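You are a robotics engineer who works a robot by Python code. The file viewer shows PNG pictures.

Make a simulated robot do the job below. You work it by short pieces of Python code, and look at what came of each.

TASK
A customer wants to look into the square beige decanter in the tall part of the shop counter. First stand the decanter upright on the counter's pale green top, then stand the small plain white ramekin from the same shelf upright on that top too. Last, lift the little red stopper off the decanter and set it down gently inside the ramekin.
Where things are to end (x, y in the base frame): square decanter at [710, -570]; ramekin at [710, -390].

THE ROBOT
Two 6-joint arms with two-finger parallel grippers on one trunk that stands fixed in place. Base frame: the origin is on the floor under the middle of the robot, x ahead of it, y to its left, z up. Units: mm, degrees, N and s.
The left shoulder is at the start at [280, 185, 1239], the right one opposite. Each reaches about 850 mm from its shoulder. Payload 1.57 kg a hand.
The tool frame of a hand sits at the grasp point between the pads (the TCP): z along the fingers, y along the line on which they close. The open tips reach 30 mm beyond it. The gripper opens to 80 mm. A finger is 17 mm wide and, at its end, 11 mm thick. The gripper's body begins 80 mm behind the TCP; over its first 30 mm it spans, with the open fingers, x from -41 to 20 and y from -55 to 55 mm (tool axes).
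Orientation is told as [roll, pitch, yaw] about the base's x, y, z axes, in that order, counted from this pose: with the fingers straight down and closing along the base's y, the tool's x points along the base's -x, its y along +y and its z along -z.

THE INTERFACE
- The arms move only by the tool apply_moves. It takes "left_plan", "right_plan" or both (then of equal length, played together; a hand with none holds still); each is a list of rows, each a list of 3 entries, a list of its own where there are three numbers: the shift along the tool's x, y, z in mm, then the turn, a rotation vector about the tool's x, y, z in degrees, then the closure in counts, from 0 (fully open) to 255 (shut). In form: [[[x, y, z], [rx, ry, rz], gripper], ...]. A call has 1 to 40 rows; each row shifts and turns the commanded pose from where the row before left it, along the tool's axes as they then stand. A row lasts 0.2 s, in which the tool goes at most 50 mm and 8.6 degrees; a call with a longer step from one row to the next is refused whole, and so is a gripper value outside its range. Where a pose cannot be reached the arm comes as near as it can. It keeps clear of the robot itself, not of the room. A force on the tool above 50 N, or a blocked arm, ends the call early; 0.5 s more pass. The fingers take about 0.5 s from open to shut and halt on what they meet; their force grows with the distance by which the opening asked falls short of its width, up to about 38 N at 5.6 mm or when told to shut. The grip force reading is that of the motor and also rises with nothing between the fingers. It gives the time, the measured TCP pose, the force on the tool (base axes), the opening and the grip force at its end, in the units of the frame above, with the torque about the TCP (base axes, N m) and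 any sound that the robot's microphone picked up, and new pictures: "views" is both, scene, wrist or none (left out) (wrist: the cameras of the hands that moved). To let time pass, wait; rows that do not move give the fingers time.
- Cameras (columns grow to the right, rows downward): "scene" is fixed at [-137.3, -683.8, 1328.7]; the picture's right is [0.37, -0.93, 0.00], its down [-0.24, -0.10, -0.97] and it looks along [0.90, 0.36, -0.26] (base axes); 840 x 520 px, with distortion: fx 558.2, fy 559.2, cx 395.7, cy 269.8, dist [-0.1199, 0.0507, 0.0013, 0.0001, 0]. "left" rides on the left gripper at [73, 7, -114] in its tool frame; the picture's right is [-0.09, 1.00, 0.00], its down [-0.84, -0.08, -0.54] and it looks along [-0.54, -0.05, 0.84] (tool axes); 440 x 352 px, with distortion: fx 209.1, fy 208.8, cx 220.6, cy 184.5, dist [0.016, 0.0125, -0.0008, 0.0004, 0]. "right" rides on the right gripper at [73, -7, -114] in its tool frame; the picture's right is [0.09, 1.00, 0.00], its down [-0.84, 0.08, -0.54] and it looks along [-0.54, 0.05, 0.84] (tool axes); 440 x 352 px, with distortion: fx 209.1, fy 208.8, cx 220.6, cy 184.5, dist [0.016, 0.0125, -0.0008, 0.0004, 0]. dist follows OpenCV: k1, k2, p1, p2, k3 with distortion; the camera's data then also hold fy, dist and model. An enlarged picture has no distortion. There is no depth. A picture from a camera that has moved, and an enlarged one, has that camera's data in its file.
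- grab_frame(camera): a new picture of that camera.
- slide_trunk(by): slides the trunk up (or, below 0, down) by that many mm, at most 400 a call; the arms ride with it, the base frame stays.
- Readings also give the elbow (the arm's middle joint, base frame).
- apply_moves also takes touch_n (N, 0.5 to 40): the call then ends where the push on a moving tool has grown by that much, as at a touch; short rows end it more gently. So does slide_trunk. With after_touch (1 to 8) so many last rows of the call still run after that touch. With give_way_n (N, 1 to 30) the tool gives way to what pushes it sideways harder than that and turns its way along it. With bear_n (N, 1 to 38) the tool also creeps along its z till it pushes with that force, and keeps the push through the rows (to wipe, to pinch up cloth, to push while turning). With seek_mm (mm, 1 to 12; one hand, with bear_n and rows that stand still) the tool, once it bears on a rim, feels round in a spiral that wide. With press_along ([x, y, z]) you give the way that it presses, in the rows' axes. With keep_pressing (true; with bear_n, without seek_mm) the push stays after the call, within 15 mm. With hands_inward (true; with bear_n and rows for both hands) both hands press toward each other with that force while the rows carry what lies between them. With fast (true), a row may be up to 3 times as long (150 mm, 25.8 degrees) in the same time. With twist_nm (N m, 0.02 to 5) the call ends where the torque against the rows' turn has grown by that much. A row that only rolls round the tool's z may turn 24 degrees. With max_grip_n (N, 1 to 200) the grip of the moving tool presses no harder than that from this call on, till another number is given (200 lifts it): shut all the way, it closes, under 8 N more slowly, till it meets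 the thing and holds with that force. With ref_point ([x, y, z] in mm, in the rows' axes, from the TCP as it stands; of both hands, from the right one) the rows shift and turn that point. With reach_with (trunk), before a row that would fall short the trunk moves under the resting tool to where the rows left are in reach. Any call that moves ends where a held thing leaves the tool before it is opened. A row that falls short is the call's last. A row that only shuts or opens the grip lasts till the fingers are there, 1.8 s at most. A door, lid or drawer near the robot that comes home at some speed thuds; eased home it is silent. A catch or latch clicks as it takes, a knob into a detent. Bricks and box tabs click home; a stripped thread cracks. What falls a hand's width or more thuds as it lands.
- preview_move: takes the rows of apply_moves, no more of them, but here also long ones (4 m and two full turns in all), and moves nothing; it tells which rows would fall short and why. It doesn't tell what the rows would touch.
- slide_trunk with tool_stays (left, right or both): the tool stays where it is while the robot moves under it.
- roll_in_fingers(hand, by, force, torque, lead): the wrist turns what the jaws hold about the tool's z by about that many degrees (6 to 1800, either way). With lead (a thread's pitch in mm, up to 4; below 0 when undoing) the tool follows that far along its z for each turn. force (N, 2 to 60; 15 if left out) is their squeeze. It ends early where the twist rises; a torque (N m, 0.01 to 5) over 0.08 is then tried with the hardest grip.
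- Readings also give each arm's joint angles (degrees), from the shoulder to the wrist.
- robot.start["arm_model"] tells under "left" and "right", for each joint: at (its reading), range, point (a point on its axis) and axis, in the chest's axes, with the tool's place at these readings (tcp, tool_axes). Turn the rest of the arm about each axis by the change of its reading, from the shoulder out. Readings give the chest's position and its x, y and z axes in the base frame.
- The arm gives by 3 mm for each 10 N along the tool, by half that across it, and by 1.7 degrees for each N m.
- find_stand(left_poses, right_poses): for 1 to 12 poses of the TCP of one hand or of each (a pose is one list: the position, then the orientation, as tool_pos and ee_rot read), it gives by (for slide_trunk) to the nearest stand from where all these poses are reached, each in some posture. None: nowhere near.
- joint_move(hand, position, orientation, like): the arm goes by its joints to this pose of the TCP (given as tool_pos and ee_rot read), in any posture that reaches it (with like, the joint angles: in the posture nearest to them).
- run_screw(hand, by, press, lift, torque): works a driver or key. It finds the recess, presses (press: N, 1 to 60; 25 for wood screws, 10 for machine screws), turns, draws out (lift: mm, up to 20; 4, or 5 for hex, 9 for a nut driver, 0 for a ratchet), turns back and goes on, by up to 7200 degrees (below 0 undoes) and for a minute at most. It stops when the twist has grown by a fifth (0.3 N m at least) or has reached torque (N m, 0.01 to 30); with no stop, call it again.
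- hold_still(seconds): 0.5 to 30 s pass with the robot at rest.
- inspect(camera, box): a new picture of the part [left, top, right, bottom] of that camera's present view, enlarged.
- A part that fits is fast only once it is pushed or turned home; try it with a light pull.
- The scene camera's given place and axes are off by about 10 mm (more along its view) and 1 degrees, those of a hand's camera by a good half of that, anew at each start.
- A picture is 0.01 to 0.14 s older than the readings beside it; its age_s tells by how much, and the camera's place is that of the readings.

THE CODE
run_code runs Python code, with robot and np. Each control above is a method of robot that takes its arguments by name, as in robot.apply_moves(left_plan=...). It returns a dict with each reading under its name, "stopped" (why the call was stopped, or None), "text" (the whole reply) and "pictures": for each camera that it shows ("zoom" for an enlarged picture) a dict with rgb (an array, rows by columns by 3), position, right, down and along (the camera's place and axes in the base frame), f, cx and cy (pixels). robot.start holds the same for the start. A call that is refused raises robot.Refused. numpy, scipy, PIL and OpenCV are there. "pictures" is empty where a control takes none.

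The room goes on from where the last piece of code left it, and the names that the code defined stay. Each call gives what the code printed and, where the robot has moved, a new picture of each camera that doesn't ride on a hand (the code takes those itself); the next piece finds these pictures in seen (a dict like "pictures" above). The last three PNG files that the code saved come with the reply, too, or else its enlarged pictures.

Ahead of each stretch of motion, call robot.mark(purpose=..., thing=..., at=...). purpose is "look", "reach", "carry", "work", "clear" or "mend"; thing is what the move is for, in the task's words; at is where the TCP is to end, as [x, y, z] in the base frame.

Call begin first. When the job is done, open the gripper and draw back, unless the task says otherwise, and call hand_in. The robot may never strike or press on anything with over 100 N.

Request:
begin()

```text
The code runs in /workdir/runs/start0.
time_s: 0.0
left_tool_pos: [574.3, -47.4, 1311.3]
left_ee_rot: [0.0, 0.1, 0.0]
left_ft_force: [-0.5, -0.3, 1.1]
left_torque: [0.02, 0.0, 0.0]
left_grip_width: 80.2
left_grip_force: 0.0
left_joint angles: [-38.4, 8.2, 0.0, 93.3, 0.0, 78.5, 38.4]
left_elbow: [345.0, 135.0, 1559.3]
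right_tool_pos: [348.9, -498.7, 1283.8]
right_ee_rot: [0.0, 0.0, 0.0]
right_ft_force: [0.8, -0.2, 0.7]
right_torque: [0.0, 0.02, 0.0]
right_grip_width: 80.0
right_grip_force: 0.0
right_joint angles: [77.7, -0.2, 0.0, 108.8, 0.0, 71.4, -77.7]
right_elbow: [285.9, -219.4, 1569.0]
trunk travel left (down, up): [-834.0, 156.0]
chest position: [279.0, 0.1, 1238.9]
chest axes: [[1.0, -0.0002, -0.0001], [0.0002, 1.0, 0.0001], [0.0001, -0.0001, 1.0]]
at 0 s; pictures: scene
```

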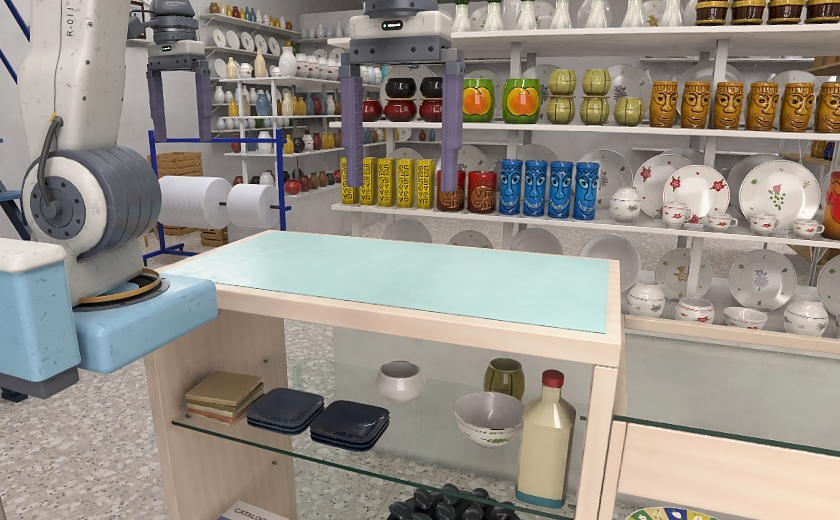

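```python
from PIL import Image
import cv2, json
s=robot.start
print({k:(v if k not in('pictures','text') else None) for k,v in s.items()})
for c in ['left','right']:
    r=robot.grab_frame(camera=c)
    p=r['pictures'][c]
    print({k:v for k,v in p.items() if k!='rgb'})
    Image.fromarray(p['rgb']).resize((880,704),Image.LANCZOS).save(c+'.png')
r=robot.inspect(camera='scene',box=[340,320,640,520])
p=r['pictures']['zoom'];print({k:v for k,v in p.items() if k!='rgb'},p['rgb'].shape)
Image.fromarray(p['rgb']).save('z.png')
print({k:v for k,v in s['pictures']['scene'].items() if k!='rgb'})
```

```text
{'stopped': None, 'text': None, 'time_s': 0.0, 'left_tool_pos': [574.3, -47.4, 1311.3], 'left_ee_rot': [0.0, 0.1, 0.0], 'left_ft_force': [-0.5, -0.3, 1.1], 'left_torque': [0.02, 0.0, 0.0], 'left_grip_width': 80.2, 'left_grip_force': 0.0, 'left_joint angles': [-38.4, 8.2, 0.0, 93.3, 0.0, 78.5, 38.4], 'left_elbow': [345.0, 135.0, 1559.3], 'right_tool_pos': [348.9, -498.7, 1283.8], 'right_ee_rot': [0.0, 0.0, 0.0], 'right_ft_force': [0.8, -0.2, 0.7], 'right_torque': [0.0, 0.02, 0.0], 'right_grip_width': 80.0, 'right_grip_force': 0.0, 'right_joint angles': [77.7, -0.2, 0.0, 108.8, 0.0, 71.4, -77.7], 'right_elbow': [285.9, -219.4, 1569.0], 'trunk travel left (down, up)': [-834.0, 156.0], 'chest position': [279.0, 0.1, 1238.9], 'chest axes': [[1.0, -0.0002, -0.0001], [0.0002, 1.0, 0.0001], [0.0001, -0.0001, 1.0]], 'pictures': None, 'arm_model': {'left': {'at': [-38.38, 8.19, 0.0, 93.32, 0.01, 78.48, 38.36], 'range': [[-112.0, 112.0], [-18.0, 155.0], [0.0, 0.0], [2.0, 147.0], [-164.0, 164.0], [-115.0, 115.0], [-172.0, 172.0]], 'point': [[-0.1, 185.1, -99.9], [-0.1, 185.1, 0.1], [10.9, 176.4, 97.7], [64.1, 134.2, 320.3], [141.3, 73.1, 336.5], [293.5, -47.5, 297.0], [293.5, -47.5, 227.0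]], 'axis': [[-0.0001, 0.0001, 1.0], [0.6209, 0.7839, 0.0], [0.0, 0.0, 0.0], [0.6209, 0.7839, 0.0], [-0.7681, 0.6084, 0.1994], [0.6209, 0.7839, -0.0001], [-0.0002, 0.0003, 1.0]], 'slides': [False, False, False, False, False, False, False], 'tcp': [293.5, -47.6, 72.0], 'tool_axes': [[-1.0, 0.0003, -0.0002], [0.0003, 1.0, -0.0003], [0.0002, -0.0003, -1.0]]}, 'right': {'at': [77.73, -0.23, 0.0, 108.79, -0.01, 71.44, -77.72], 'range': [[-112.0, 112.0], [-18.0, 155.0], [0.0, 0.0], [2.0, 147.0], [-164.0, 164.0], [-115.0, 115.0], [-172.0, 172.0]], 'point': [[-0.1, -184.9, -99.9], [-0.1, -184.9, 0.1], [-0.2, -184.5, 98.7], [7.2, -218.3, 328.9], [28.3, -315.7, 332.8], [68.3, -499.3, 269.7], [68.3, -499.3, 199.7]], 'axis': [[0.0001, -0.0001, -1.0], [0.9772, 0.2125, 0.0001], [0.0, 0.0, 0.0], [0.9772, 0.2125, 0.0001], [0.2014, -0.9263, -0.3184], [0.9772, 0.2125, 0.0], [0.0, 0.0, -1.0]], 'slides': [False, False, False, False, False, False, False], 'tcp': [68.3, -499.3, 44.7], 'tool_axes': [[-1.0, 0.0002, 0.0], [0.0002, 1.0, 0.0], [0.0, 0.0, -1.0]]}}}
{'position': array([ 500. ,  -41.7, 1424.5]), 'right': array([0.0927, 0.9957, 0.    ]), 'down': array([ 0.8373, -0.078 ,  0.5412]), 'along': array([ 0.5389, -0.0502, -0.8409]), 'f': 209.1, 'cx': 220.6, 'cy': 184.5, 'fy': 208.8, 'dist': array([ 0.016 ,  0.0125, -0.0008,  0.0004,  0.    ]), 'model': 'radial', 'age_s': 0.024}
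{'position': array([ 274.2, -506. , 1396.5]), 'right': array([-9.230e-02,  9.957e-01,  2.000e-04]), 'down': array([0.8369, 0.0774, 0.5419]), 'along': array([ 0.5395,  0.0502, -0.8405]), 'f': 209.1, 'cx': 220.6, 'cy': 184.5, 'fy': 208.8, 'dist': array([ 0.016 ,  0.0125, -0.0008,  0.0004,  0.    ]), 'model': 'radial', 'age_s': 0.036}
{'position': array([-137.3, -683.8, 1328.7]), 'right': array([ 0.3718, -0.9283,  0.    ]), 'down': array([-0.2406, -0.0964, -0.9658]), 'along': array([ 0.8966,  0.3591, -0.2592]), 'f': 1381.5, 'cx': 175.4, 'cy': -124.3, 'age_s': 0.047} (519, 840, 3)
{'position': array([-137.3, -683.8, 1328.7]), 'right': array([ 0.3718, -0.9283,  0.    ]), 'down': array([-0.2406, -0.0964, -0.9658]), 'along': array([ 0.8966,  0.3591, -0.2592]), 'f': 558.2, 'cx': 395.7, 'cy': 269.8, 'fy': 559.2, 'dist': array([-1.199e-01,  5.070e-02,  1.300e-03,  1.000e-04,  0.000e+00]), 'model': 'radial', 'age_s': 0.047}
at 0 s; pictures: left.png, right.png, z.png
```

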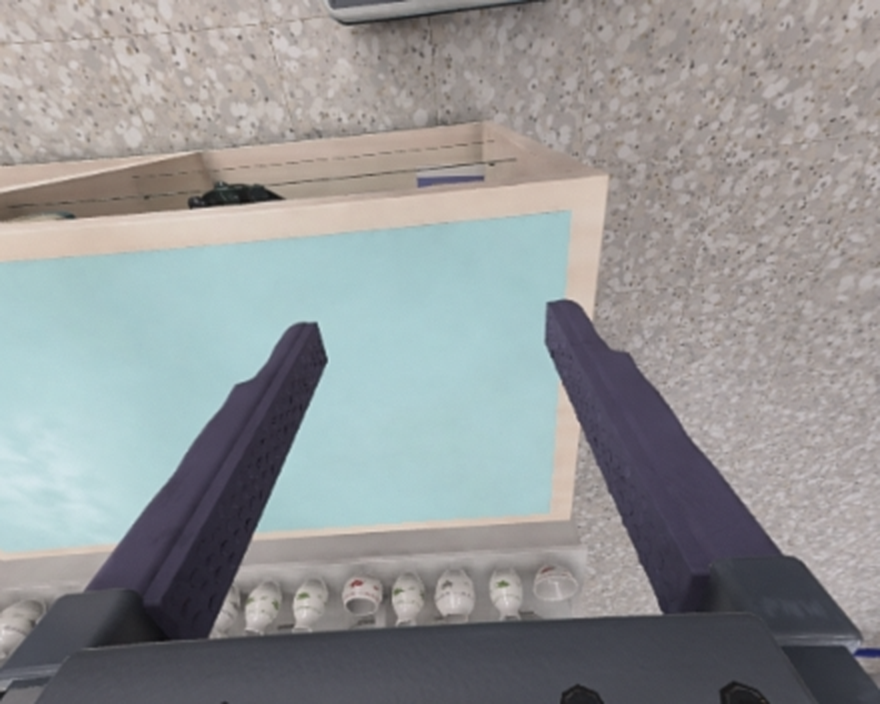

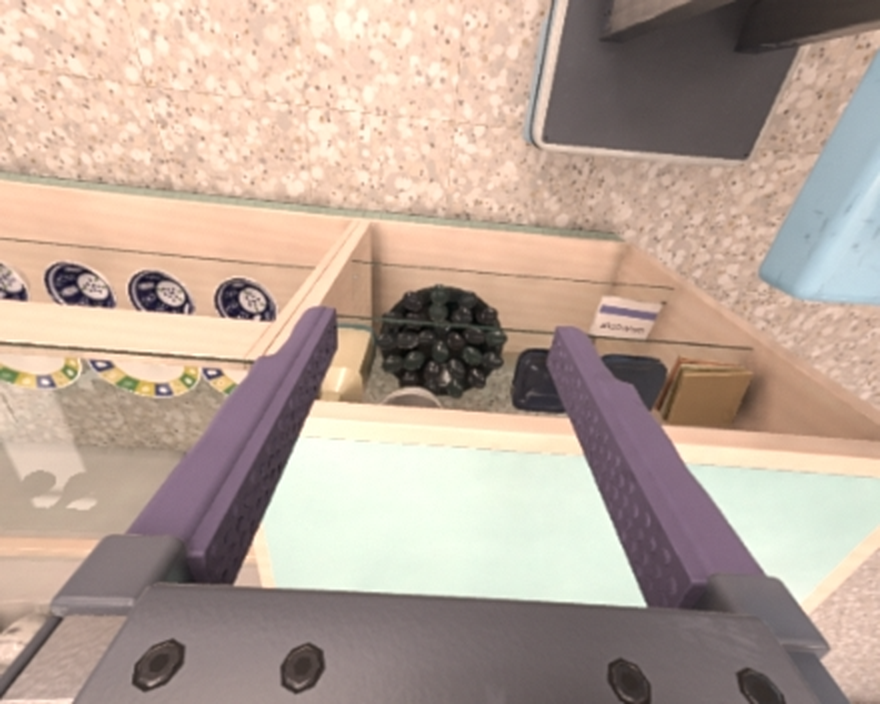

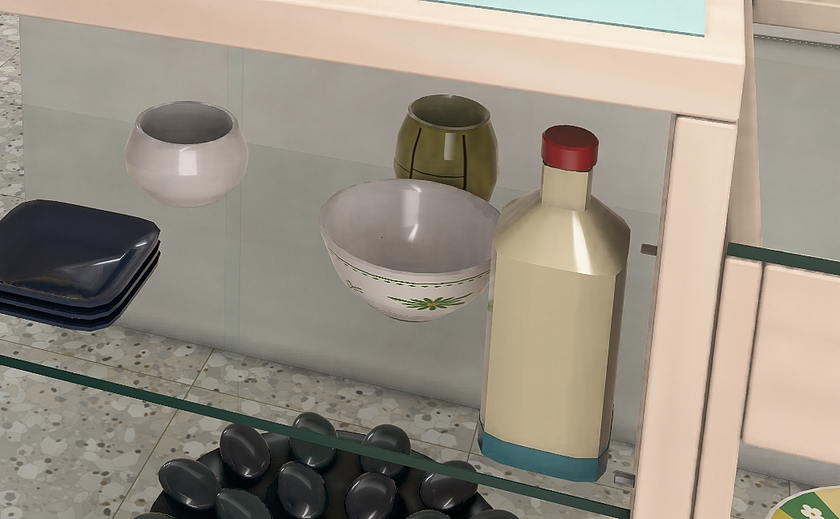

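```python
from scipy.spatial.transform import Rotation as Ro
def ray(p,u,v):
    if 'dist' in p and p['dist'] is not None:
        K=np.array([[p['f'],0,p['cx']],[0,p.get('fy',p['f']),p['cy']],[0,0,1]])
        x,y=cv2.undistortPointsIter(np.array([[[u,v]]],float),K,np.array(p['dist'],float),None,None,(3,100,1e-9))[0,0]
    else:
        x,y=(u-p['cx'])/p['f'],(v-p['cy'])/p['f']
    d=np.array(p['right'])*x+np.array(p['down'])*y+np.array(p['along'])
    return np.array(p['position'],float),d/np.linalg.norm(d)
def proj(p,X):
    X=np.atleast_2d(np.array(X,float))-p['position']
    c=np.stack([X@p['right'],X@p['down'],X@p['along']],1)
    if 'dist' in p and p['dist'] is not None:
        K=np.array([[p['f'],0,p['cx']],[0,p.get('fy',p['f']),p['cy']],[0,0,1]])
        return cv2.projectPoints(c,np.zeros(3),np.zeros(3),K,np.array(p['dist'],float))[0][:,0]
    return np.stack([c[:,0]/c[:,2]*p['f']+p['cx'],c[:,1]/c[:,2]*p['f']+p['cy']],1)
def tri(*rs):
    A=np.zeros((3,3));b=np.zeros(3)
    for o,d in rs:
        M=np.eye(3)-np.outer(d,d);A+=M;b+=M@o
    X=np.linalg.solve(A,b)
    return X.round(1),[round(float(np.linalg.norm(np.cross(X-o,d))),1) for o,d in rs]
def onz(r,z):
    o,d=r;return (o+d*(z-o[2])/d[2]).round(1)
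def onx(r,x):
    o,d=r;return (o+d*(x-o[0])/d[0]).round(1)
def zoom(c,box,name):
    p=robot.inspect(camera=c,box=box)['pictures']['zoom']
    Image.fromarray(p['rgb']).save(name+'.png');return p
S0=robot.grab_frame(camera='scene')['pictures']['scene']
L0=robot.grab_frame(camera='left')['pictures']['left']
R0=robot.grab_frame(camera='right')['pictures']['right']
zr=zoom('right',[120,130,280,258],'zr');print(zr['rgb'].shape)
zr2=zoom('right',[280,130,440,258],'zr2')
zs=zoom('scene',[130,200,650,520],'zs')
```

```text
(351, 440, 3)
at 0 s; pictures: zr.png, zr2.png, zs.png
```

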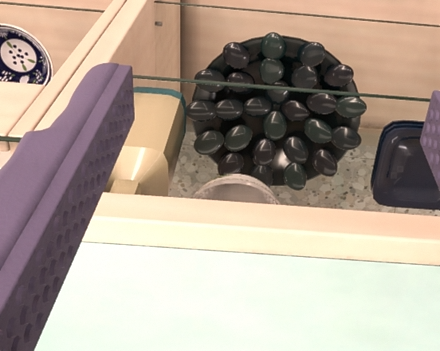

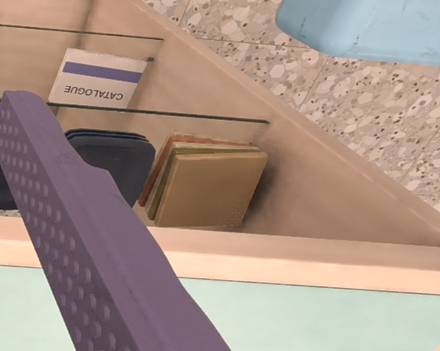

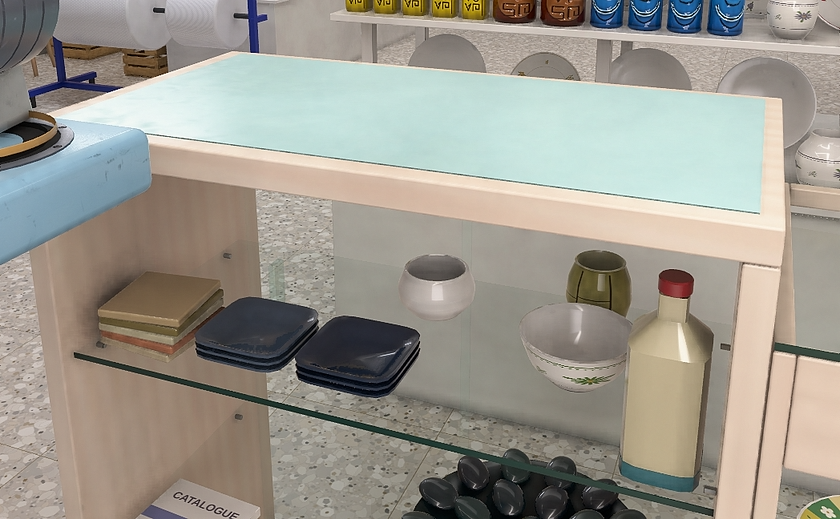

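```python
zl=zoom('left',[220,60,380,188],'zl');zl2=zoom('left',[220,170,380,298],'zl2')
print('far left green',tri(ray(L0,551/2-.25,513/2-.25),ray(zs,239,54)))
print('shelf left',tri(ray(zr2,268,122),ray(zs,75,353)))
print('book top front-left',tri(ray(zr2,267,154),ray(zs,97,310)))
print('book top front-right',tri(ray(zr2,178,153),ray(zs,181,321)))
for z in [1040,1060,1080,1100]:
    print(z)
    print(' L',[onz(ray(L0,u/2-.25,v/2-.25),z) for u,v in [(570,211),(551,513),(608,176),(0,262),(0,222)]])
    print(' R',[onz(ray(R0,u/2-.25,v/2-.25),z) for u,v in [(303,436),(878,476),(314,402),(275,586)]])
    print(' S',[onz(ray(zs,u,v),z) for u,v in [(239,54),(760,212),(765,98),(786,231),(150,135)]])
```

```text
far left green (array([ 942.9,   55.4, 1080.3]), [2.7, 2.7])
shelf left (array([589. ,  72.4, 762.3]), [7.7, 7.7])
book top front-left (array([603.1,  42.5, 819.6]), [8.5, 8.5])
book top front-right (array([606.7, -76.2, 828.8]), [5.0, 5.0])
1040
 L [array([ 592.4,   62.4, 1040. ]), array([ 998.7,   65.3, 1040. ]), array([ 567.4,   91.7, 1040. ]), array([ 593.1, -455.5, 1040. ]), array([ 559.7, -431.8, 1040. ])]
 R [array([ 606.5, -632.3, 1040. ]), array([ 604.3,   37. , 1040. ]), array([ 556.7, -616.5, 1040. ]), array([ 913.3, -698.9, 1040. ])]
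 S [array([1109.2,  172.3, 1040. ]), array([ 653.4, -689.5, 1040. ]), array([1111.3, -683.8, 1040. ]), array([ 614.7, -711.5, 1040. ]), array([ 648. ,  -13.4, 1040. ])]
1060
 L [array([ 587.6,   57. , 1060. ]), array([ 972.7,   59.8, 1060. ]), array([ 563.9,   84.8, 1060. ]), array([ 588.2, -434. , 1060. ]), array([ 556.6, -411.6, 1060. ])]
 R [array([ 587.9, -625.2, 1060. ]), array([ 585.8,    6.5, 1060. ]), array([ 540.9, -610.3, 1060. ]), array([ 877.4, -688.1, 1060. ])]
 S [array([1022.8,  113. , 1060. ]), array([ 598.6, -689.1, 1060. ]), array([1024.8, -683.8, 1060. ]), array([ 562.6, -709.5, 1060. ]), array([ 593.6,  -59.9, 1060. ])]
1080
 L [array([ 582.8,   51.6, 1080. ]), array([ 946.8,   54.2, 1080. ]), array([ 560.4,   77.9, 1080. ]), array([ 583.4, -412.4, 1080. ]), array([ 553.5, -391.3, 1080. ])]
 R [array([ 569.2, -618.1, 1080. ]), array([ 567.3,  -24. , 1080. ]), array([ 525. , -604.1, 1080. ]), array([ 841.6, -677.3, 1080. ])]
 S [array([ 936.5,   53.7, 1080. ]), array([ 543.8, -688.7, 1080. ]), array([ 938.3, -683.8, 1080. ]), array([ 510.5, -707.6, 1080. ]), array([ 539.2, -106.3, 1080. ])]
1100
 L [array([ 578. ,   46.2, 1100. ]), array([ 920.8,   48.6, 1100. ]), array([ 556.9,   70.9, 1100. ]), array([ 578.5, -390.9, 1100. ]), array([ 550.4, -371. , 1100. ])]
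 R [array([ 550.6, -611. , 1100. ]), array([ 548.7,  -54.4, 1100. ]), array([ 509.2, -597.9, 1100. ]), array([ 805.7, -666.5, 1100. ])]
 S [array([ 850.1,   -5.6, 1100. ]), array([ 489.1, -688.3, 1100. ]), array([ 851.8, -683.8, 1100. ]), array([ 458.4, -705.7, 1100. ]), array([ 484.8, -152.7, 1100. ])]
at 0 s; pictures: zl.png, zl2.png
```

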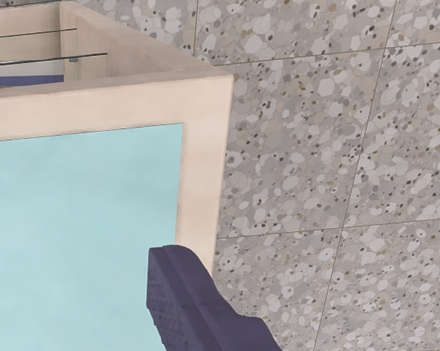

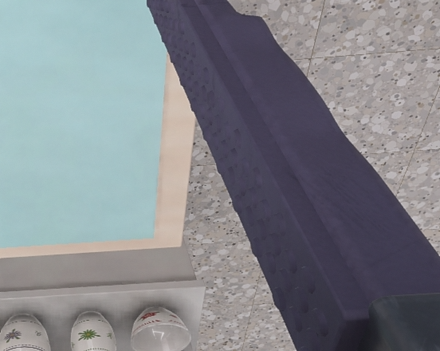

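```python
za=zoom('scene',[290,40,550,200],'za')
zb=zoom('scene',[100,50,262,150],'zb')
zc=zoom('scene',[330,340,470,426],'zc')
for n,z,P in [('r',za,[348.9,-498.7,1283.8]),('l',zb,[574.3,-47.4,1311.3])]:
    P=np.array(P)
    print(n,proj(z,[P+[0,45.5,-30],P+[0,-45.5,-30]]))
```

```text
r [[233.39799734 520.89839227]
 [517.34416967 537.12441764]]
l [[387.30743421 528.97253378]
 [605.61403565 534.48635279]]
at 0 s; pictures: za.png, zb.png, zc.png
```

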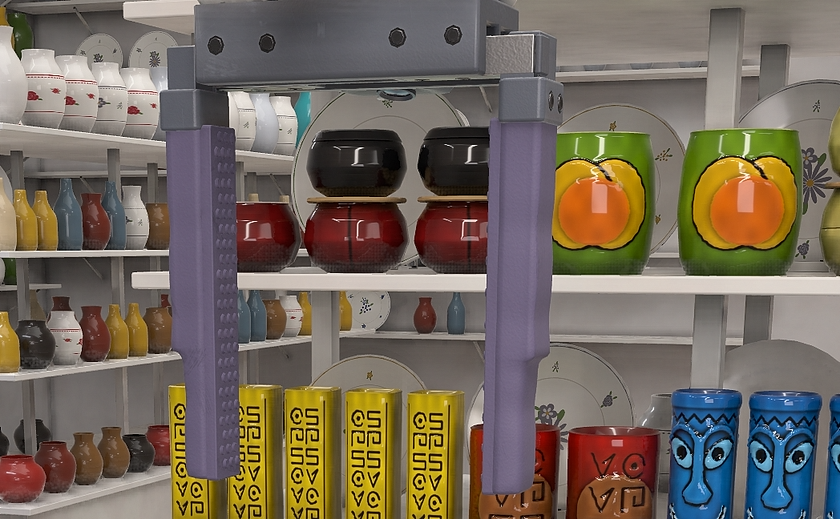

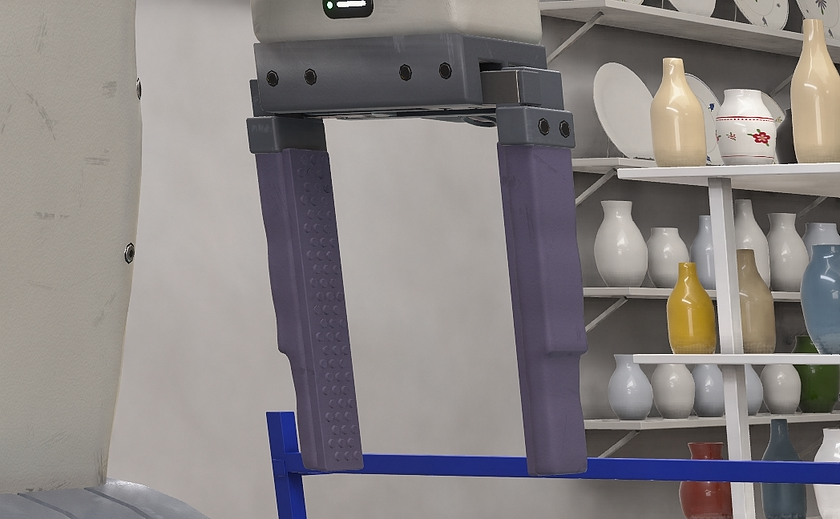

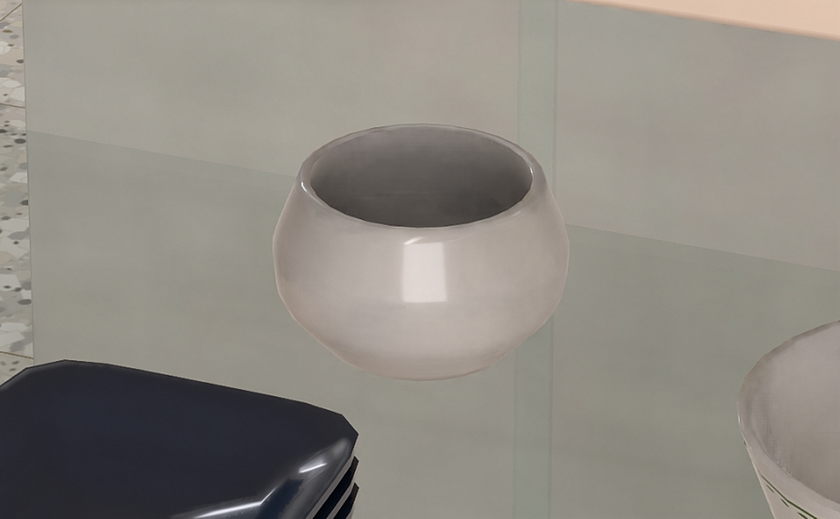

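```python
def up(p,name,k=2):
    im=Image.fromarray(p['rgb']);im.resize((im.width*k,im.height*k),Image.BICUBIC).save(name+'.png')
zd=zoom('scene',[470,350,745,520],'zd')
ze=zoom('right',[140,140,220,204],'ze');up(ze,'ze')
zf=zoom('right',[250,150,340,222],'zf');up(zf,'zf')
```

```text
at 0 s; pictures: zd.png, ze.png, zf.png
```

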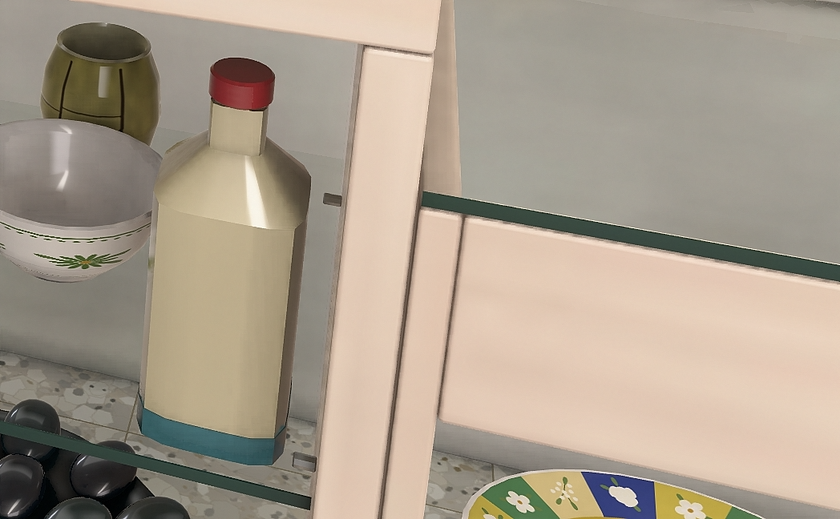

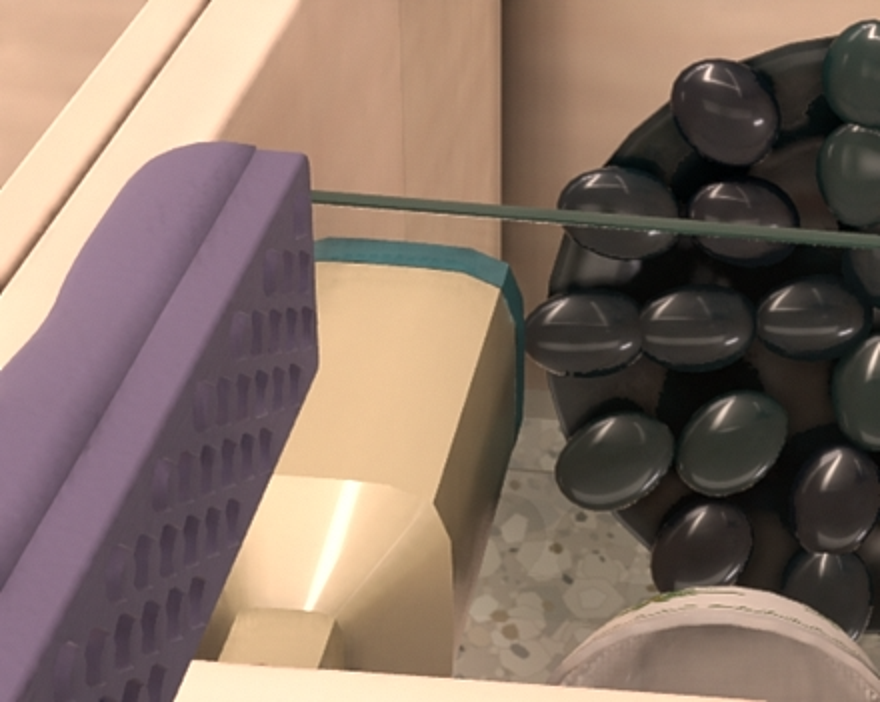

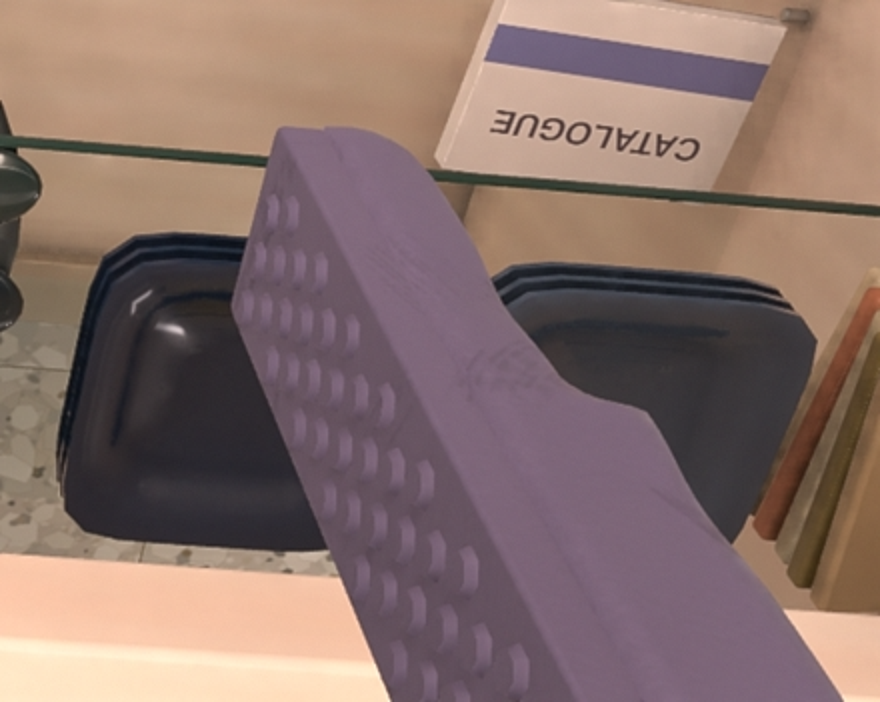

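```python
from scipy.optimize import least_squares
def h2(u,v,k=2): return ((u+.5)/k-.5,(v+.5)/k-.5)
def Rtool(rpy): return Ro.from_euler('xyz',rpy,degrees=True).as_matrix()@np.diag([-1,1,-1.])
def corr(p,e):
    q=dict(p);M=np.stack([p['right'],p['down'],p['along']],1)
    q['position']=p['position']+M@e[:3]
    M2=M@Ro.from_rotvec(np.radians(e[3:])).as_matrix()
    q['right'],q['down'],q['along']=M2.T
    return q
OBS=[];INIT={}
def ob(cam,p,uv,X,sig=1.5,yaw=True):
    X=list(X)
    for i,x in enumerate(X):
        if isinstance(x,list):
            n='_%d_%d'%(len(OBS),i);INIT[n]=x[0];X[i]=n
    OBS.append((cam,p,np.array(uv,float),X,sig,yaw))
INIT.update(ZT=1060,GX0=587,GX1=975,GY0=-689,GY1=57,WX0=557,WY1=85,WY0=-715,ZS=750,SX=590,ZU=1020,IY0=-690,IY1=60,psi=0.)
PR=np.array([348.9,-498.7,1283.8]);PL=np.array([574.3,-47.4,1311.3])
# finger tips
ob('S',za,(239,475),PR+[8.5,40,-30],4,False)
ob('S',za,(219,478),PR+[-8.5,40,-30],4,False)
ob('S',za,(212,478),PR+[0,45,-30],4,False)
ob('S',za,(508,491),PR+[0,-45,-30],4,False)
ob('S',zb,(333,471),PL+[0,45,-30],4,False)
ob('S',zb,(557,474),PL+[0,-45,-30],4,False)
ob('R',ze,h2(307,154),PR+[-8.5,-40,-30],4,False)
ob('R',ze,h2(319,366),PR+[8.5,-40,-30],4,False)
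ob('R',zf,h2(277,128),PR+[-8.5,40,-30],4,False)
ob('R',zf,h2(231,308),PR+[8.5,40,-30],4,False)
for c,p,P in [('R',ze,PR+[-8.5,-40,-30]),('R',ze,PR+[8.5,-40,-30]),('R',zf,PR+[-8.5,40,-30]),('R',zf,PR+[8.5,40,-30])]: print(proj(p,P)*2)
print(proj(L0,[PL+[-8.5,-40,-30],PL+[8.5,-40,-30],PL+[-8.5,40,-30],PL+[8.5,40,-30]])*2)
```

```text
[[307.89784569 123.62873841]]
[[318.22672131 343.91435321]]
[[247.1560877  100.06628291]]
[[199.0610791  286.38536364]]
[[336.89604995 319.16716514]
 [346.59950888 357.47741284]
 [550.64318748 300.88263601]
 [548.47991197 341.19987249]]
at 0 s; pictures: none, as the robot has not moved
```

```python
OBS.clear()
G=41.2
ob('S',za,(239,475),PR+[8.5,G,-30],4,False)
ob('S',za,(219,478),PR+[-8.5,G,-30],4,False)
ob('S',za,(212,478),PR+[0,46,-30],4,False)
ob('S',za,(508,491),PR+[0,-46,-30],3,False)
ob('S',zb,(333,471),PL+[0,46,-30],4,False)
ob('S',zb,(557,474),PL+[0,-46,-30],4,False)
ob('R',ze,h2(307,154),PR+[-8.5,-G,-30],4,False)
ob('R',ze,h2(319,368),PR+[8.5,-G,-30],4,False)
ob('R',zf,h2(277,128),PR+[-8.5,G,-30],4,False)
ob('R',zf,h2(231,308),PR+[8.5,G,-30],4,False)
ob('L',zl,(148,248),PL+[-8.5,G,-30],2,False)
ob('L',zl,(146,305),PL+[8.5,G,-30],2,False)
ob('L',L0,h2(318,323),PL+[-8.5,-G,-30],1,False)
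ob('L',L0,h2(328,360),PL+[8.5,-G,-30],1,False)
# top
ob('L',zl,(182,123),['GX0','GY1','ZT'])
ob('L',zl2,(155,239),['GX1','GY1','ZT'])
ob('L',zl,(234,75),['WX0','WY1','ZT'],2.5)
ob('L',L0,h2(0,262),['GX0',[-400],'ZT'],.7)
ob('L',L0,h2(0,222),['WX0',[-400],'ZT'],1)
ob('L',L0,h2(10,553),['GX1',[-600],'ZT'],.7)
ob('R',zr,(84,241),['GX0',[-620],'ZT'])
ob('R',zr,(439,266),['GX0',[-320],'ZT'])
ob('R',zr2,(439,293),['GX0',[0],'ZT'])
ob('R',zr,(102,194),['WX0',[-620],'ZT'],4)
ob('R',R0,h2(275,586),[[880],'GY0','ZT'],.7)
ob('R',R0,h2(815,600),[[880],'GY1','ZT'],2)
ob('S',zs,(239,54),['GX1','GY1','ZT'])
ob('S',zs,(760,213),['GX0','GY0','ZT'])
ob('S',zs,(765,98),['GX1','GY0','ZT'])
ob('S',zs,(150,135),['GX0',[-60],'ZT'])
ob('S',zs,(786,231),['WX0','WY0','ZT'],2.5)
ob('S',zd,(434,52),['WX0','WY0','ZU'],3)
ob('S',zs,(256,188),['WX0',[-200],'ZU'],2)
# post
ob('S',zd,(365,47),['WX0','IY0','ZU'],3)
ob('S',zd,(313,515),['WX0','IY0',[780]],3)
# shelf edge (middle of the edge face)
ob('S',zs,(75,355),['SX','IY1','ZS'],2)
ob('R',zr2,(268,122),['SX','IY1','ZS'],2)
ob('S',zd,(309,503),['SX',[-680],'ZS'],2)
ob('R',ze,h2(315,197),['SX',[-680],'ZS'],1.5)
ob('R',zf,h2(100,149),['SX',[-300],'ZS'],1.5)
ob('L',zl,(107,54),['SX','IY1','ZS'],2)
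INIT.update(b1x=600,b1y=40,b1z=820,d1x=620,d1y=-590,d1z=900,d2x=620,d2y=-590,d2z=770,cx=600,cy=0,cz=500)
ob('R',zr2,(267,154),['b1x','b1y','b1z'],2);ob('S',zs,(97,310),['b1x','b1y','b1z'],2)
def solve(verbose=True):
    names=list(INIT)
    def unpack(x): return {'S':x[:6],'R':x[6:12],'L':x[12:18]},dict(zip(names,x[18:]))
    def res(x):
        E,V=unpack(x);r=[]
        Rz=Ro.from_euler('z',V['psi'],degrees=True).as_matrix();c=np.array([700,-400,0.])
        for cam,p,uv,X,sig,yaw in OBS:
            P=np.array([V[a] if isinstance(a,str) else a for a in X],float)
            if yaw:P=c+Rz@(P-c)
            r+=list((proj(corr(p,E[cam]),P)[0]-uv)/sig)
        r+=list(E['S']/[8,8,15,.8,.8,.8])+list(E['R']/[4,4,6,.5,.5,.5])+list(E['L']/[4,4,6,.5,.5,.5])
        r+=[(V[n]-INIT[n])/500 for n in names]+[V['psi']/1]
        return np.array(r)
    o=least_squares(res,np.r_[np.zeros(18),[INIT[n] for n in names]])
    E,V=unpack(o.x);sd=np.sqrt(np.diag(np.linalg.inv(o.jac.T@o.jac)))
    if verbose:
        print({k:v.round(2) for k,v in E.items()})
        print({n:(round(V[n],1),round(sd[18+i],1)) for i,n in enumerate(names) if n[0]!='_' and sd[18+i]<100})
        print(o.fun[:2*len(OBS)].reshape(-1,2).round(1).tolist())
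    return E,V
np.set_printoptions(suppress=True,legacy='1.25') if int(np.__version__[0])>=2 else np.set_printoptions(suppress=True)
E,V=solve()
```

```text
{'S': array([-2.88,  4.24, 10.35, -0.85,  0.8 ,  0.26]), 'R': array([-0.38,  0.86,  0.23,  0.98, -0.29,  0.18]), 'L': array([ 3.79, -0.9 ,  5.75,  0.14,  0.21,  0.08])}
{'ZT': (1045.8, 1.9), 'GX0': (591.7, 1.8), 'GX1': (988.0, 4.8), 'GY0': (-695.2, 2.5), 'GY1': (66.9, 1.7), 'WX0': (562.1, 1.8), 'WY1': (93.6, 2.1), 'WY0': (-714.7, 2.6), 'ZS': (748.6, 4.1), 'SX': (586.3, 3.2), 'ZU': (1013.4, 2.0), 'IY0': (-685.9, 2.5), 'IY1': (64.4, 2.9), 'psi': (-0.1, 0.2), 'b1x': (599.7, 6.2), 'b1y': (31.2, 6.8), 'b1z': (809.4, 6.5)}
[[0.1, -0.3], [-0.7, 0.7], [0.4, -0.4], [-0.1, 0.1], [-0.3, -0.3], [0.3, 0.1], [0.1, -0.3], [-0.1, 0.5], [0.1, -0.5], [-0.2, 0.3], [-0.0, -0.1], [-0.4, 0.2], [0.0, -0.7], [0.6, 0.7], [1.2, 0.8], [-1.2, -0.1], [-0.3, -2.9], [-0.0, -0.4], [0.1, 1.4], [-0.0, -0.2], [0.0, -0.5], [0.1, -1.0], [-0.1, 0.8], [-0.3, 4.6], [0.1, -0.0], [-1.2, -1.1], [0.5, -0.2], [-0.0, 0.2], [0.0, 0.6], [0.0, -0.3], [-0.2, -0.3], [0.1, 0.6], [-0.1, 0.7], [-0.1, -1.1], [0.3, 0.0], [-0.7, 0.1], [0.0, -0.0], [0.1, -0.2], [0.0, -0.3], [0.0, -0.1], [-0.4, 1.0], [0.3, -0.0], [0.4, 0.2]]
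at 0 s; pictures: none, as the robot has not moved
```

```python
for i in (16,18,23): OBS[i][3][2]='ZU'
E,V=solve()
cS=lambda p:corr(p,E['S']);cR=lambda p:corr(p,E['R']);cL=lambda p:corr(p,E['L'])
zsh=V['ZS']+3
print('dec base S',[onz(ray(cS(zd),u,v),zsh) for u,v in [(139,432),(160,445),(205,457),(252,465),(273,464),(284,450)]])
print('dec base R',[onz(ray(cR(ze),*h2(u,v)),zsh) for u,v in [(330,237),(400,240),(473,249),(509,265),(522,300),(524,370),(521,420)]])
print('neck fl',tri(ray(cS(zd),211,145),ray(cR(ze),*h2(334,618))))
print('neck fr',tri(ray(cS(zd),259,155),ray(cR(ze),*h2(238,613))))
print('shoulder fl',tri(ray(cS(zd),157,202),ray(cR(ze),*h2(434,503))))
for x in (640,645,650):
  print(x,[onx(ray(cS(zd),u,v),x) for u,v in [(243,71),(211,69),(275,74),(210,95),(273,99),(210,120),(267,125),(209,141),(265,147)]])
for h in (55,60,65):
    print('ram rim',h,[onz(ray(cS(zc),u,v),zsh+h) for u,v in [(422,177),(299,180),(546,178),(422,124),(422,232)]])
print('ram bottom front',onz(ray(cS(zc),420,381),zsh))
```

```text
{'S': array([-2.25,  4.05, 11.46, -0.84,  0.74,  0.22]), 'R': array([-0.54,  0.81,  0.5 ,  0.98, -0.24,  0.18]), 'L': array([ 3.76, -0.81,  5.89,  0.17,  0.23, -0.  ])}
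{'ZT': (1046.0, 1.9), 'GX0': (591.9, 1.8), 'GX1': (988.0, 4.8), 'GY0': (-694.5, 2.5), 'GY1': (66.8, 1.7), 'WX0': (569.3, 2.1), 'WY1': (106.2, 2.3), 'WY0': (-714.2, 2.6), 'ZS': (749.8, 4.1), 'SX': (585.7, 3.2), 'ZU': (1010.8, 2.1), 'IY0': (-685.2, 2.5), 'IY1': (63.8, 2.9), 'psi': (0.0, 0.2), 'b1x': (599.7, 6.2), 'b1y': (31.0, 6.8), 'b1z': (810.2, 6.5)}
[[0.1, -0.2], [-0.8, 0.8], [0.3, -0.3], [-0.1, 0.3], [-0.2, -0.4], [0.4, 0.1], [-0.0, -0.3], [-0.2, 0.6], [0.2, -0.5], [-0.1, 0.4], [0.0, -0.0], [-0.3, 0.3], [-0.0, -0.8], [0.5, 0.5], [1.2, 0.5], [-1.2, 0.0], [-0.2, -2.2], [-0.0, -0.6], [0.1, 2.0], [-0.0, -0.3], [-0.0, 0.1], [0.0, -0.7], [-0.0, 0.7], [0.0, -0.3], [0.2, -0.0], [-1.2, -1.1], [0.5, -0.2], [0.0, 0.4], [-0.0, 0.7], [0.0, -0.3], [-0.0, -1.6], [0.1, 0.6], [-0.1, 0.7], [-0.1, -1.2], [0.3, 0.0], [-0.9, 0.1], [0.0, -0.2], [0.0, -0.0], [-0.0, 0.1], [0.0, -0.1], [-0.5, 0.6], [0.3, -0.0], [0.3, 0.1]]
dec base S [array([ 604.6, -594.4,  752.8]), array([ 598.3, -606.4,  752.8]), array([ 597.4, -629.7,  752.8]), array([ 600. , -653.2,  752.8]), array([ 604.7, -663.3,  752.8]), array([ 617.8, -667.8,  752.8])]
dec base R [array([ 597.3, -651.5,  752.8]), array([ 596.4, -629.9,  752.8]), array([ 597.5, -607.4,  752.8]), array([ 602.1, -596.2,  752.8]), array([ 614. , -592.1,  752.8]), array([ 639.1, -591.4,  752.8]), array([ 657.8, -592.3,  752.8])]
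neck fl (array([ 621.9, -617.7,  918.9]), [0.5, 0.5])
neck fr (array([ 623.1, -641.8,  917.7]), [0.1, 0.1])
shoulder fl (array([ 601.1, -595.8,  893.4]), [0.1, 0.1])
640 [array([ 640. , -629.5,  954.2]), array([ 640. , -613.6,  952.5]), array([ 640. , -645.1,  955.4]), array([ 640. , -614.2,  937.8]), array([ 640. , -645.3,  941.4]), array([ 640. , -615.2,  923.7]), array([ 640. , -643.5,  926.3]), array([ 640. , -615.5,  911.6]), array([ 640. , -643.5,  913.7])]
645 [array([ 645. , -629.2,  951.8]), array([ 645. , -613.2,  950.1]), array([ 645. , -644.9,  953. ]), array([ 645. , -613.7,  935.3]), array([ 645. , -645.1,  938.9]), array([ 645. , -614.7,  921.1]), array([ 645. , -643.3,  923.7]), array([ 645. , -615.1,  908.9]), array([ 645. , -643.3,  911.1])]
650 [array([ 650. , -628.8,  949.4]), array([ 650. , -612.8,  947.7]), array([ 650. , -644.7,  950.6]), array([ 650. , -613.3,  932.8]), array([ 650. , -644.8,  936.4]), array([ 650. , -614.3,  918.5]), array([ 650. , -643.1,  921.2]), array([ 650. , -614.7,  906.3]), array([ 650. , -643.1,  908.4])]
ram rim 55 [array([ 857.6, -308.4,  807.8]), array([ 840.1, -269.4,  807.8]), array([ 872.4, -349. ,  807.8]), array([ 897.8, -293.3,  807.8]), array([ 818.8, -323. ,  807.8])]
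ram rim 60 [array([ 848. , -312. ,  812.8]), array([ 830.7, -273.3,  812.8]), array([ 862.6, -352.2,  812.8]), array([ 887.8, -297.1,  812.8]), array([ 809.6, -326.5,  812.8])]
ram rim 65 [array([ 838.4, -315.6,  817.8]), array([ 821.3, -277.3,  817.8]), array([ 852.9, -355.4,  817.8]), array([ 877.8, -300.8,  817.8]), array([ 800.3, -329.9,  817.8])]
ram bottom front [ 817.1 -323.1  752.8]
at 0 s; pictures: none, as the robot has not moved
```

```python
zg=zoom('scene',[300,0,500,124],'zg');zh=zoom('scene',[90,0,252,100],'zh')
zi=zoom('scene',[490,355,620,435],'zi')
AM=robot.start['arm_model'];IDX=[0,1,3,4,5,6]
def fk(h,q,chest,full=False):
    m=AM[h];R=np.eye(3);t=np.zeros(3);pts=[]
    for k,i in enumerate(IDX):
        a=np.array(m['axis'][i]);a=a/np.linalg.norm(a);p=np.array(m['point'][i])
        pts.append(R@p+t+chest)
        Ri=Ro.from_rotvec(a*np.radians(q[k]-m['at'][i])).as_matrix()
        t=R@(p-Ri@p)+t;R=R@Ri
    P=R@np.array(m['tcp'])+t+chest;Rt=R@np.array(m['tool_axes']).T
    return (P,Rt,np.array(pts)) if full else (P,Rt)
def ik(h,P,R,q0,chest):
    def f(q):
        p,r=fk(h,q,chest);return np.r_[p-P,300*Ro.from_matrix(r@R.T).as_rotvec()]
    o=least_squares(f,np.array(q0,float),method='lm');return o.x,np.linalg.norm(o.fun)
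def Q(r,h='right'): return np.array(r[h+'_joint angles'])[IDX]
chest=np.array(s['chest position'])
RH=np.array([[0,0,1],[0,-1,0],[1,0,0.]]).T
q=np.array([80,60,90,-90,80,30.])
for q0 in ([80,60,90,-90,80,30.],[80,60,90,90,80,30.]):
  q=np.array(q0)
  for P in [(490,-630,928),(625,-630,928),(490,-630,940),(490,-600,1250),(700,-570,1221),(560,-570,1221)]:
    q,e=ik('right',np.array(P,float),RH,q,chest);print(P,q.round(),round(e,2),fk('right',q,chest,True)[2][2].round())
```

```text
(490, -630, 928) [272. 201.  72. -90.  92.  93.] 0.0 [ 274. -337.  946.]
(625, -630, 928) [255. 205.  67. -90.  75.  92.] 0.0 [ 323. -348.  955.]
(490, -630, 940) [272. 201.  75. -90.  92.  96.] 0.0 [ 274. -337.  945.]
(490, -600, 1250) [272. 221. 110. -88.  91. 151.] 0.0 [ 271. -426. 1013.]
(700, -570, 1221) [ 243.  219.  106. -112.   75.  147.] 0.0 [ 385. -393. 1005.]
(560, -570, 1221) [262. 214. 116. -97.  86. 150.] 0.0 [ 310. -396.  986.]
(490, -630, 928) [92. 91. 72. 88. 91. 17.] 0.0 [ 269. -513. 1197.]
(625, -630, 928) [ 75.  93.  67. 104.  85.  20.] 0.0 [ 365. -500. 1189.]
(490, -630, 940) [92. 89. 75. 88. 91. 16.] 0.0 [ 269. -514. 1210.]
(490, -600, 1250) [ 92.  38. 110.  88.  91.  32.] 0.0 [ 271. -414. 1477.]
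(700, -570, 1221) [ 63.  44. 106. 114.  77.  28.] 0.0 [ 393. -409. 1453.]
(560, -570, 1221) [ 82.  39. 116.  98.  87.  24.] 0.0 [ 313. -418. 1471.]
at 0 s; pictures: zg.png, zh.png, zi.png
```

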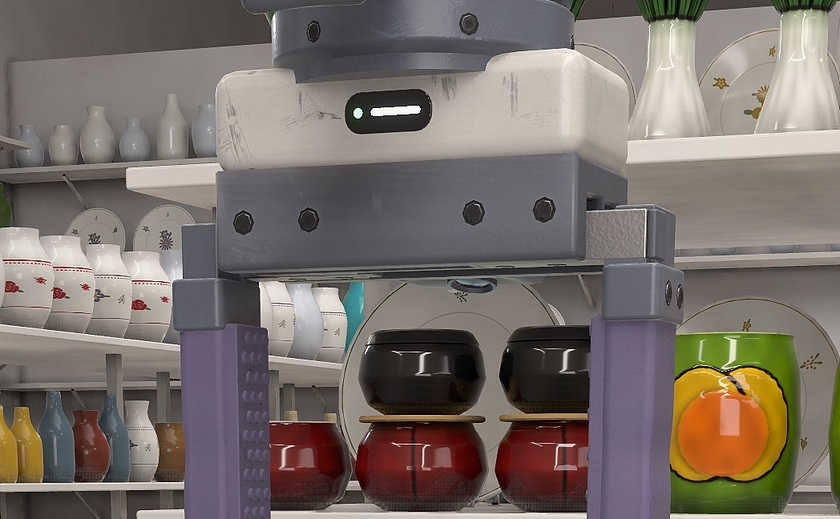

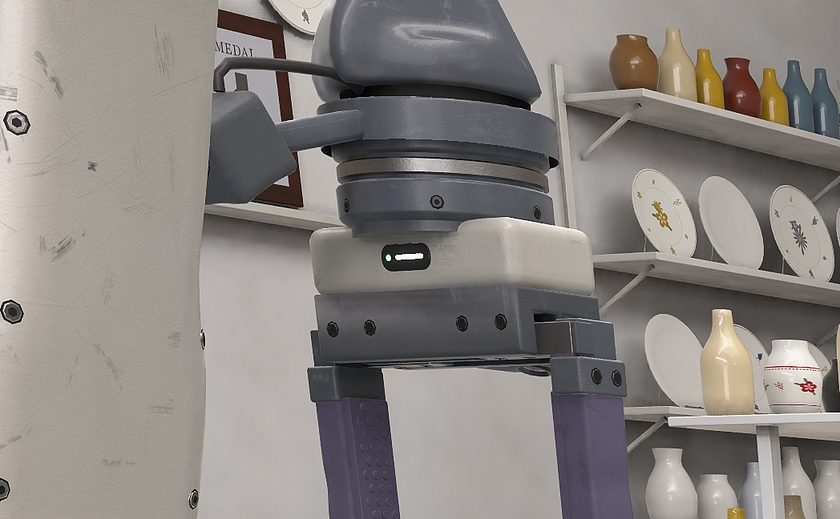

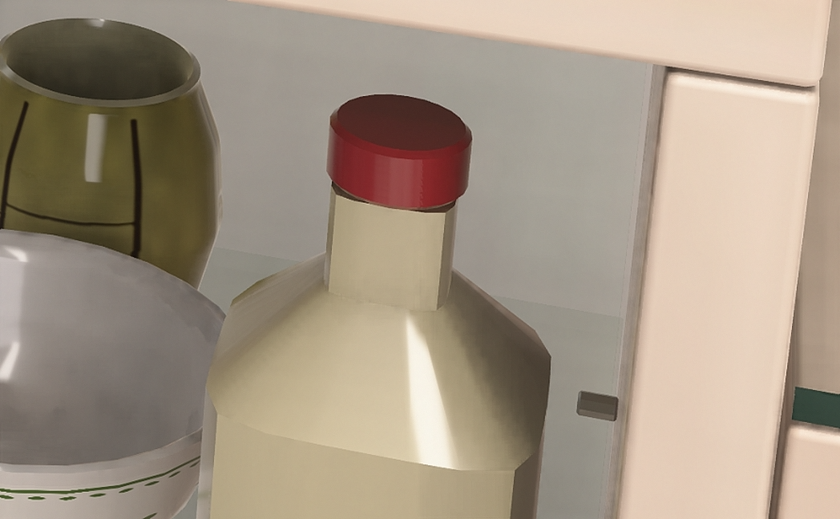

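```python
from scipy.interpolate import CubicSpline, PchipInterpolator
from scipy.spatial.transform import Slerp
CMD={h:[np.array(s[h+'_tool_pos']),Rtool(s[h+'_ee_rot']),0] for h in('left','right')}
LAST=s
def cnt(w): return float(np.clip(255*(1-w/80),0,255))
def bez(pts,n=400):
    from math import comb
    pts=np.array(pts,float);t=np.linspace(0,1,n)[:,None];k=len(pts)-1
    return sum(comb(k,i)*t**i*(1-t)**(k-i)*pts[i] for i in range(k+1))
def rounded(pts,rad,n=600):
    pts=np.array(pts,float);out=[pts[0]]
    for i in range(1,len(pts)-1):
        a,b,c=pts[i-1:i+2];r=rad[i-1];r=(r,r) if np.isscalar(r) else r
        out+=list(bez([b+(a-b)/np.linalg.norm(a-b)*r[0],b,b+(c-b)/np.linalg.norm(c-b)*r[1]],30))
    out=np.array(out+[pts[-1]]);d=np.r_[0,np.cumsum(np.linalg.norm(np.diff(out,axis=0),axis=1))]
    u=np.linspace(0,d[-1],n);return np.stack([np.interp(u,d,out[:,k]) for k in range(3)],1)
def slerp(Ra,Rb,t):
    w=Ro.from_matrix(Rb@Ra.T).as_rotvec();return Ro.from_rotvec(np.outer(t,w)).as_matrix()@Ra
def sm(t): t=np.clip(t,0,1);return t*t*(3-2*t)
def timed(Ps,Rs,v=35,w=7,ramp=3):
    Ps=np.array(Ps);RR=Ro.from_matrix(Rs)
    dp=np.linalg.norm(np.diff(Ps,axis=0),axis=1);da=np.degrees((RR[1:]*RR[:-1].inv()).magnitude())
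    vv=v if np.isscalar(v) else np.array(v)[1:]
    c=np.r_[0,np.cumsum(np.maximum(dp/vv,da/w)+1e-9)]
    N=int(np.ceil(c[-1]+ramp));k=np.arange(N)+.5
    sp=np.minimum(1,np.minimum(k,N-k)/ramp);u=np.cumsum(sp)/sp.sum()*c[-1];u[-1]=c[-1]
    P=np.stack([np.interp(u,c,Ps[:,j]) for j in range(3)],1)
    return P,Slerp(c,RR)(np.clip(u,0,c[-1])).as_matrix()
def rows(h,P,R,g=None):
    p0,r0,g0=CMD[h];n=len(P)
    gs=[g0]*n if g is None else (np.linspace(g0,g,n+1)[1:] if np.isscalar(g) else g)
    out=[]
    for p,r,gg in zip(P,R,gs):
        out.append([(r0.T@(p-p0)).round(3).tolist(),np.degrees(Ro.from_matrix(r0.T@r).as_rotvec()).round(4).tolist(),int(round(gg))]);p0,r0=p,r
    return out
def show(r,h='right'):
    print('stopped:',r['stopped'],{k[len(h)+1:]:r[k] for k in r if k.startswith(h+'_')},r.get('chest position'),r.get('time_s'),{k:r[k] for k in r if 'sound' in k or 'hear' in k})
def go(h,P,R,g=None,**kw):
    global LAST
    rw=rows(h,P,R,g);r=robot.apply_moves(**{h+'_plan':rw},**kw);LAST=r
    if r['stopped']: CMD[h]=[np.array(r[h+'_tool_pos']),Rtool(r[h+'_ee_rot']),rw[-1][2]]
    else: CMD[h]=[np.array(P[-1]),np.array(R[-1]),rw[-1][2]]
    show(r,h);return r
def check(h,P,R,q=None,ch=None,step=1):
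    q=Q(LAST,h) if q is None else q;ch=np.array(LAST['chest position']) if ch is None else ch
    for i,(p,r) in enumerate(zip(P,R)):
        q,e=ik(h,p,r,q,ch);pts=fk(h,q,ch,True)[2]
        if i%step==0 or i==len(P)-1: print(i,p.round(),'q',q.round(),round(e,1),'elb',pts[2].round(),'wr',pts[4].round(),'cam',(p+r@[85,-7,-120]).round())
    return q
qa=Q(s);qb,_=ik('right',np.array([480,-630,930.]),RH,[92,91,72,88,91,17],chest)
t=np.linspace(0,1,400)
Ps=bez([CMD['right'][0],[400,-590,1130],[400,-630,928],[545,-630,928]])
Rs=np.array([fk('right',qa+(qb-qa)*min(1,x/0.88),chest)[1] for x in t])
P,R=timed(Ps,Rs,40,8.2)
check('right',P,R,step=2)
print(robot.preview_move(right_plan=rows('right',P,R,cnt(56)))['text'])
```

```text
0 [ 350. -501. 1281.] q [ 78.   1. 108.   1.  72. -77.] 0.0 elb [ 287. -223. 1567.] wr [ 348. -503. 1506.] cam [ 264. -507. 1400.]
2 [ 358. -515. 1256.] q [ 80.   7. 106.   6.  72. -73.] 0.0 elb [ 292. -260. 1561.] wr [ 340. -538. 1479.] cam [ 263. -520. 1369.]
4 [ 368. -534. 1218.] q [ 84.  17. 102.  13.  73. -66.] 0.0 elb [ 294. -314. 1543.] wr [ 324. -585. 1433.] cam [ 264. -534. 1323.]
6 [ 377. -551. 1180.] q [ 86.  27.  98.  20.  75. -59.] 0.0 elb [ 291. -365. 1516.] wr [ 307. -624. 1381.] cam [ 268. -545. 1279.]
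8 [ 386. -566. 1142.] q [ 89.  36.  93.  27.  78. -52.] 0.0 elb [ 284. -409. 1482.] wr [ 289. -656. 1324.] cam [ 274. -554. 1237.]
10 [ 395. -580. 1106.] q [ 91.  46.  88.  33.  80. -43.] 0.0 elb [ 275. -445. 1442.] wr [ 272. -680. 1266.] cam [ 282. -563. 1199.]
12 [ 404. -591. 1071.] q [ 92.  55.  83.  40.  83. -34.] 0.0 elb [ 267. -474. 1399.] wr [ 257. -695. 1206.] cam [ 292. -571. 1165.]
14 [ 415. -601. 1039.] q [ 94.  63.  78.  47.  86. -25.] 0.0 elb [ 259. -494. 1355.] wr [ 245. -701. 1147.] cam [ 304. -580. 1133.]
16 [ 428. -610. 1009.] q [ 95.  71.  75.  54.  88. -15.] 0.0 elb [ 253. -506. 1312.] wr [ 238. -699. 1091.] cam [ 317. -590. 1105.]
18 [ 443. -617.  983.] q [95. 78. 72. 62. 89. -6.] 0.0 elb [ 252. -512. 1274.] wr [ 237. -689. 1039.] cam [ 332. -600. 1079.]
20 [ 461. -622.  962.] q [94. 83. 71. 71. 90.  3.] 0.0 elb [ 255. -514. 1242.] wr [ 244. -671.  994.] cam [ 348. -610. 1055.]
22 [ 482. -626.  944.] q [93. 88. 73. 82. 90. 11.] 0.0 elb [ 265. -514. 1218.] wr [ 259. -647.  956.] cam [ 366. -618. 1033.]
24 [ 519. -630.  930.] q [88. 91. 73. 92. 89. 16.] 0.0 elb [ 290. -513. 1200.] wr [ 294. -630.  930.] cam [ 399. -623. 1015.]
26 [ 545. -630.  928.] q [85. 91. 72. 95. 88. 17.] 0.0 elb [ 309. -511. 1196.] wr [ 320. -630.  928.] cam [ 425. -623. 1013.]
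every row is in reach
at 0 s; pictures: scene
```

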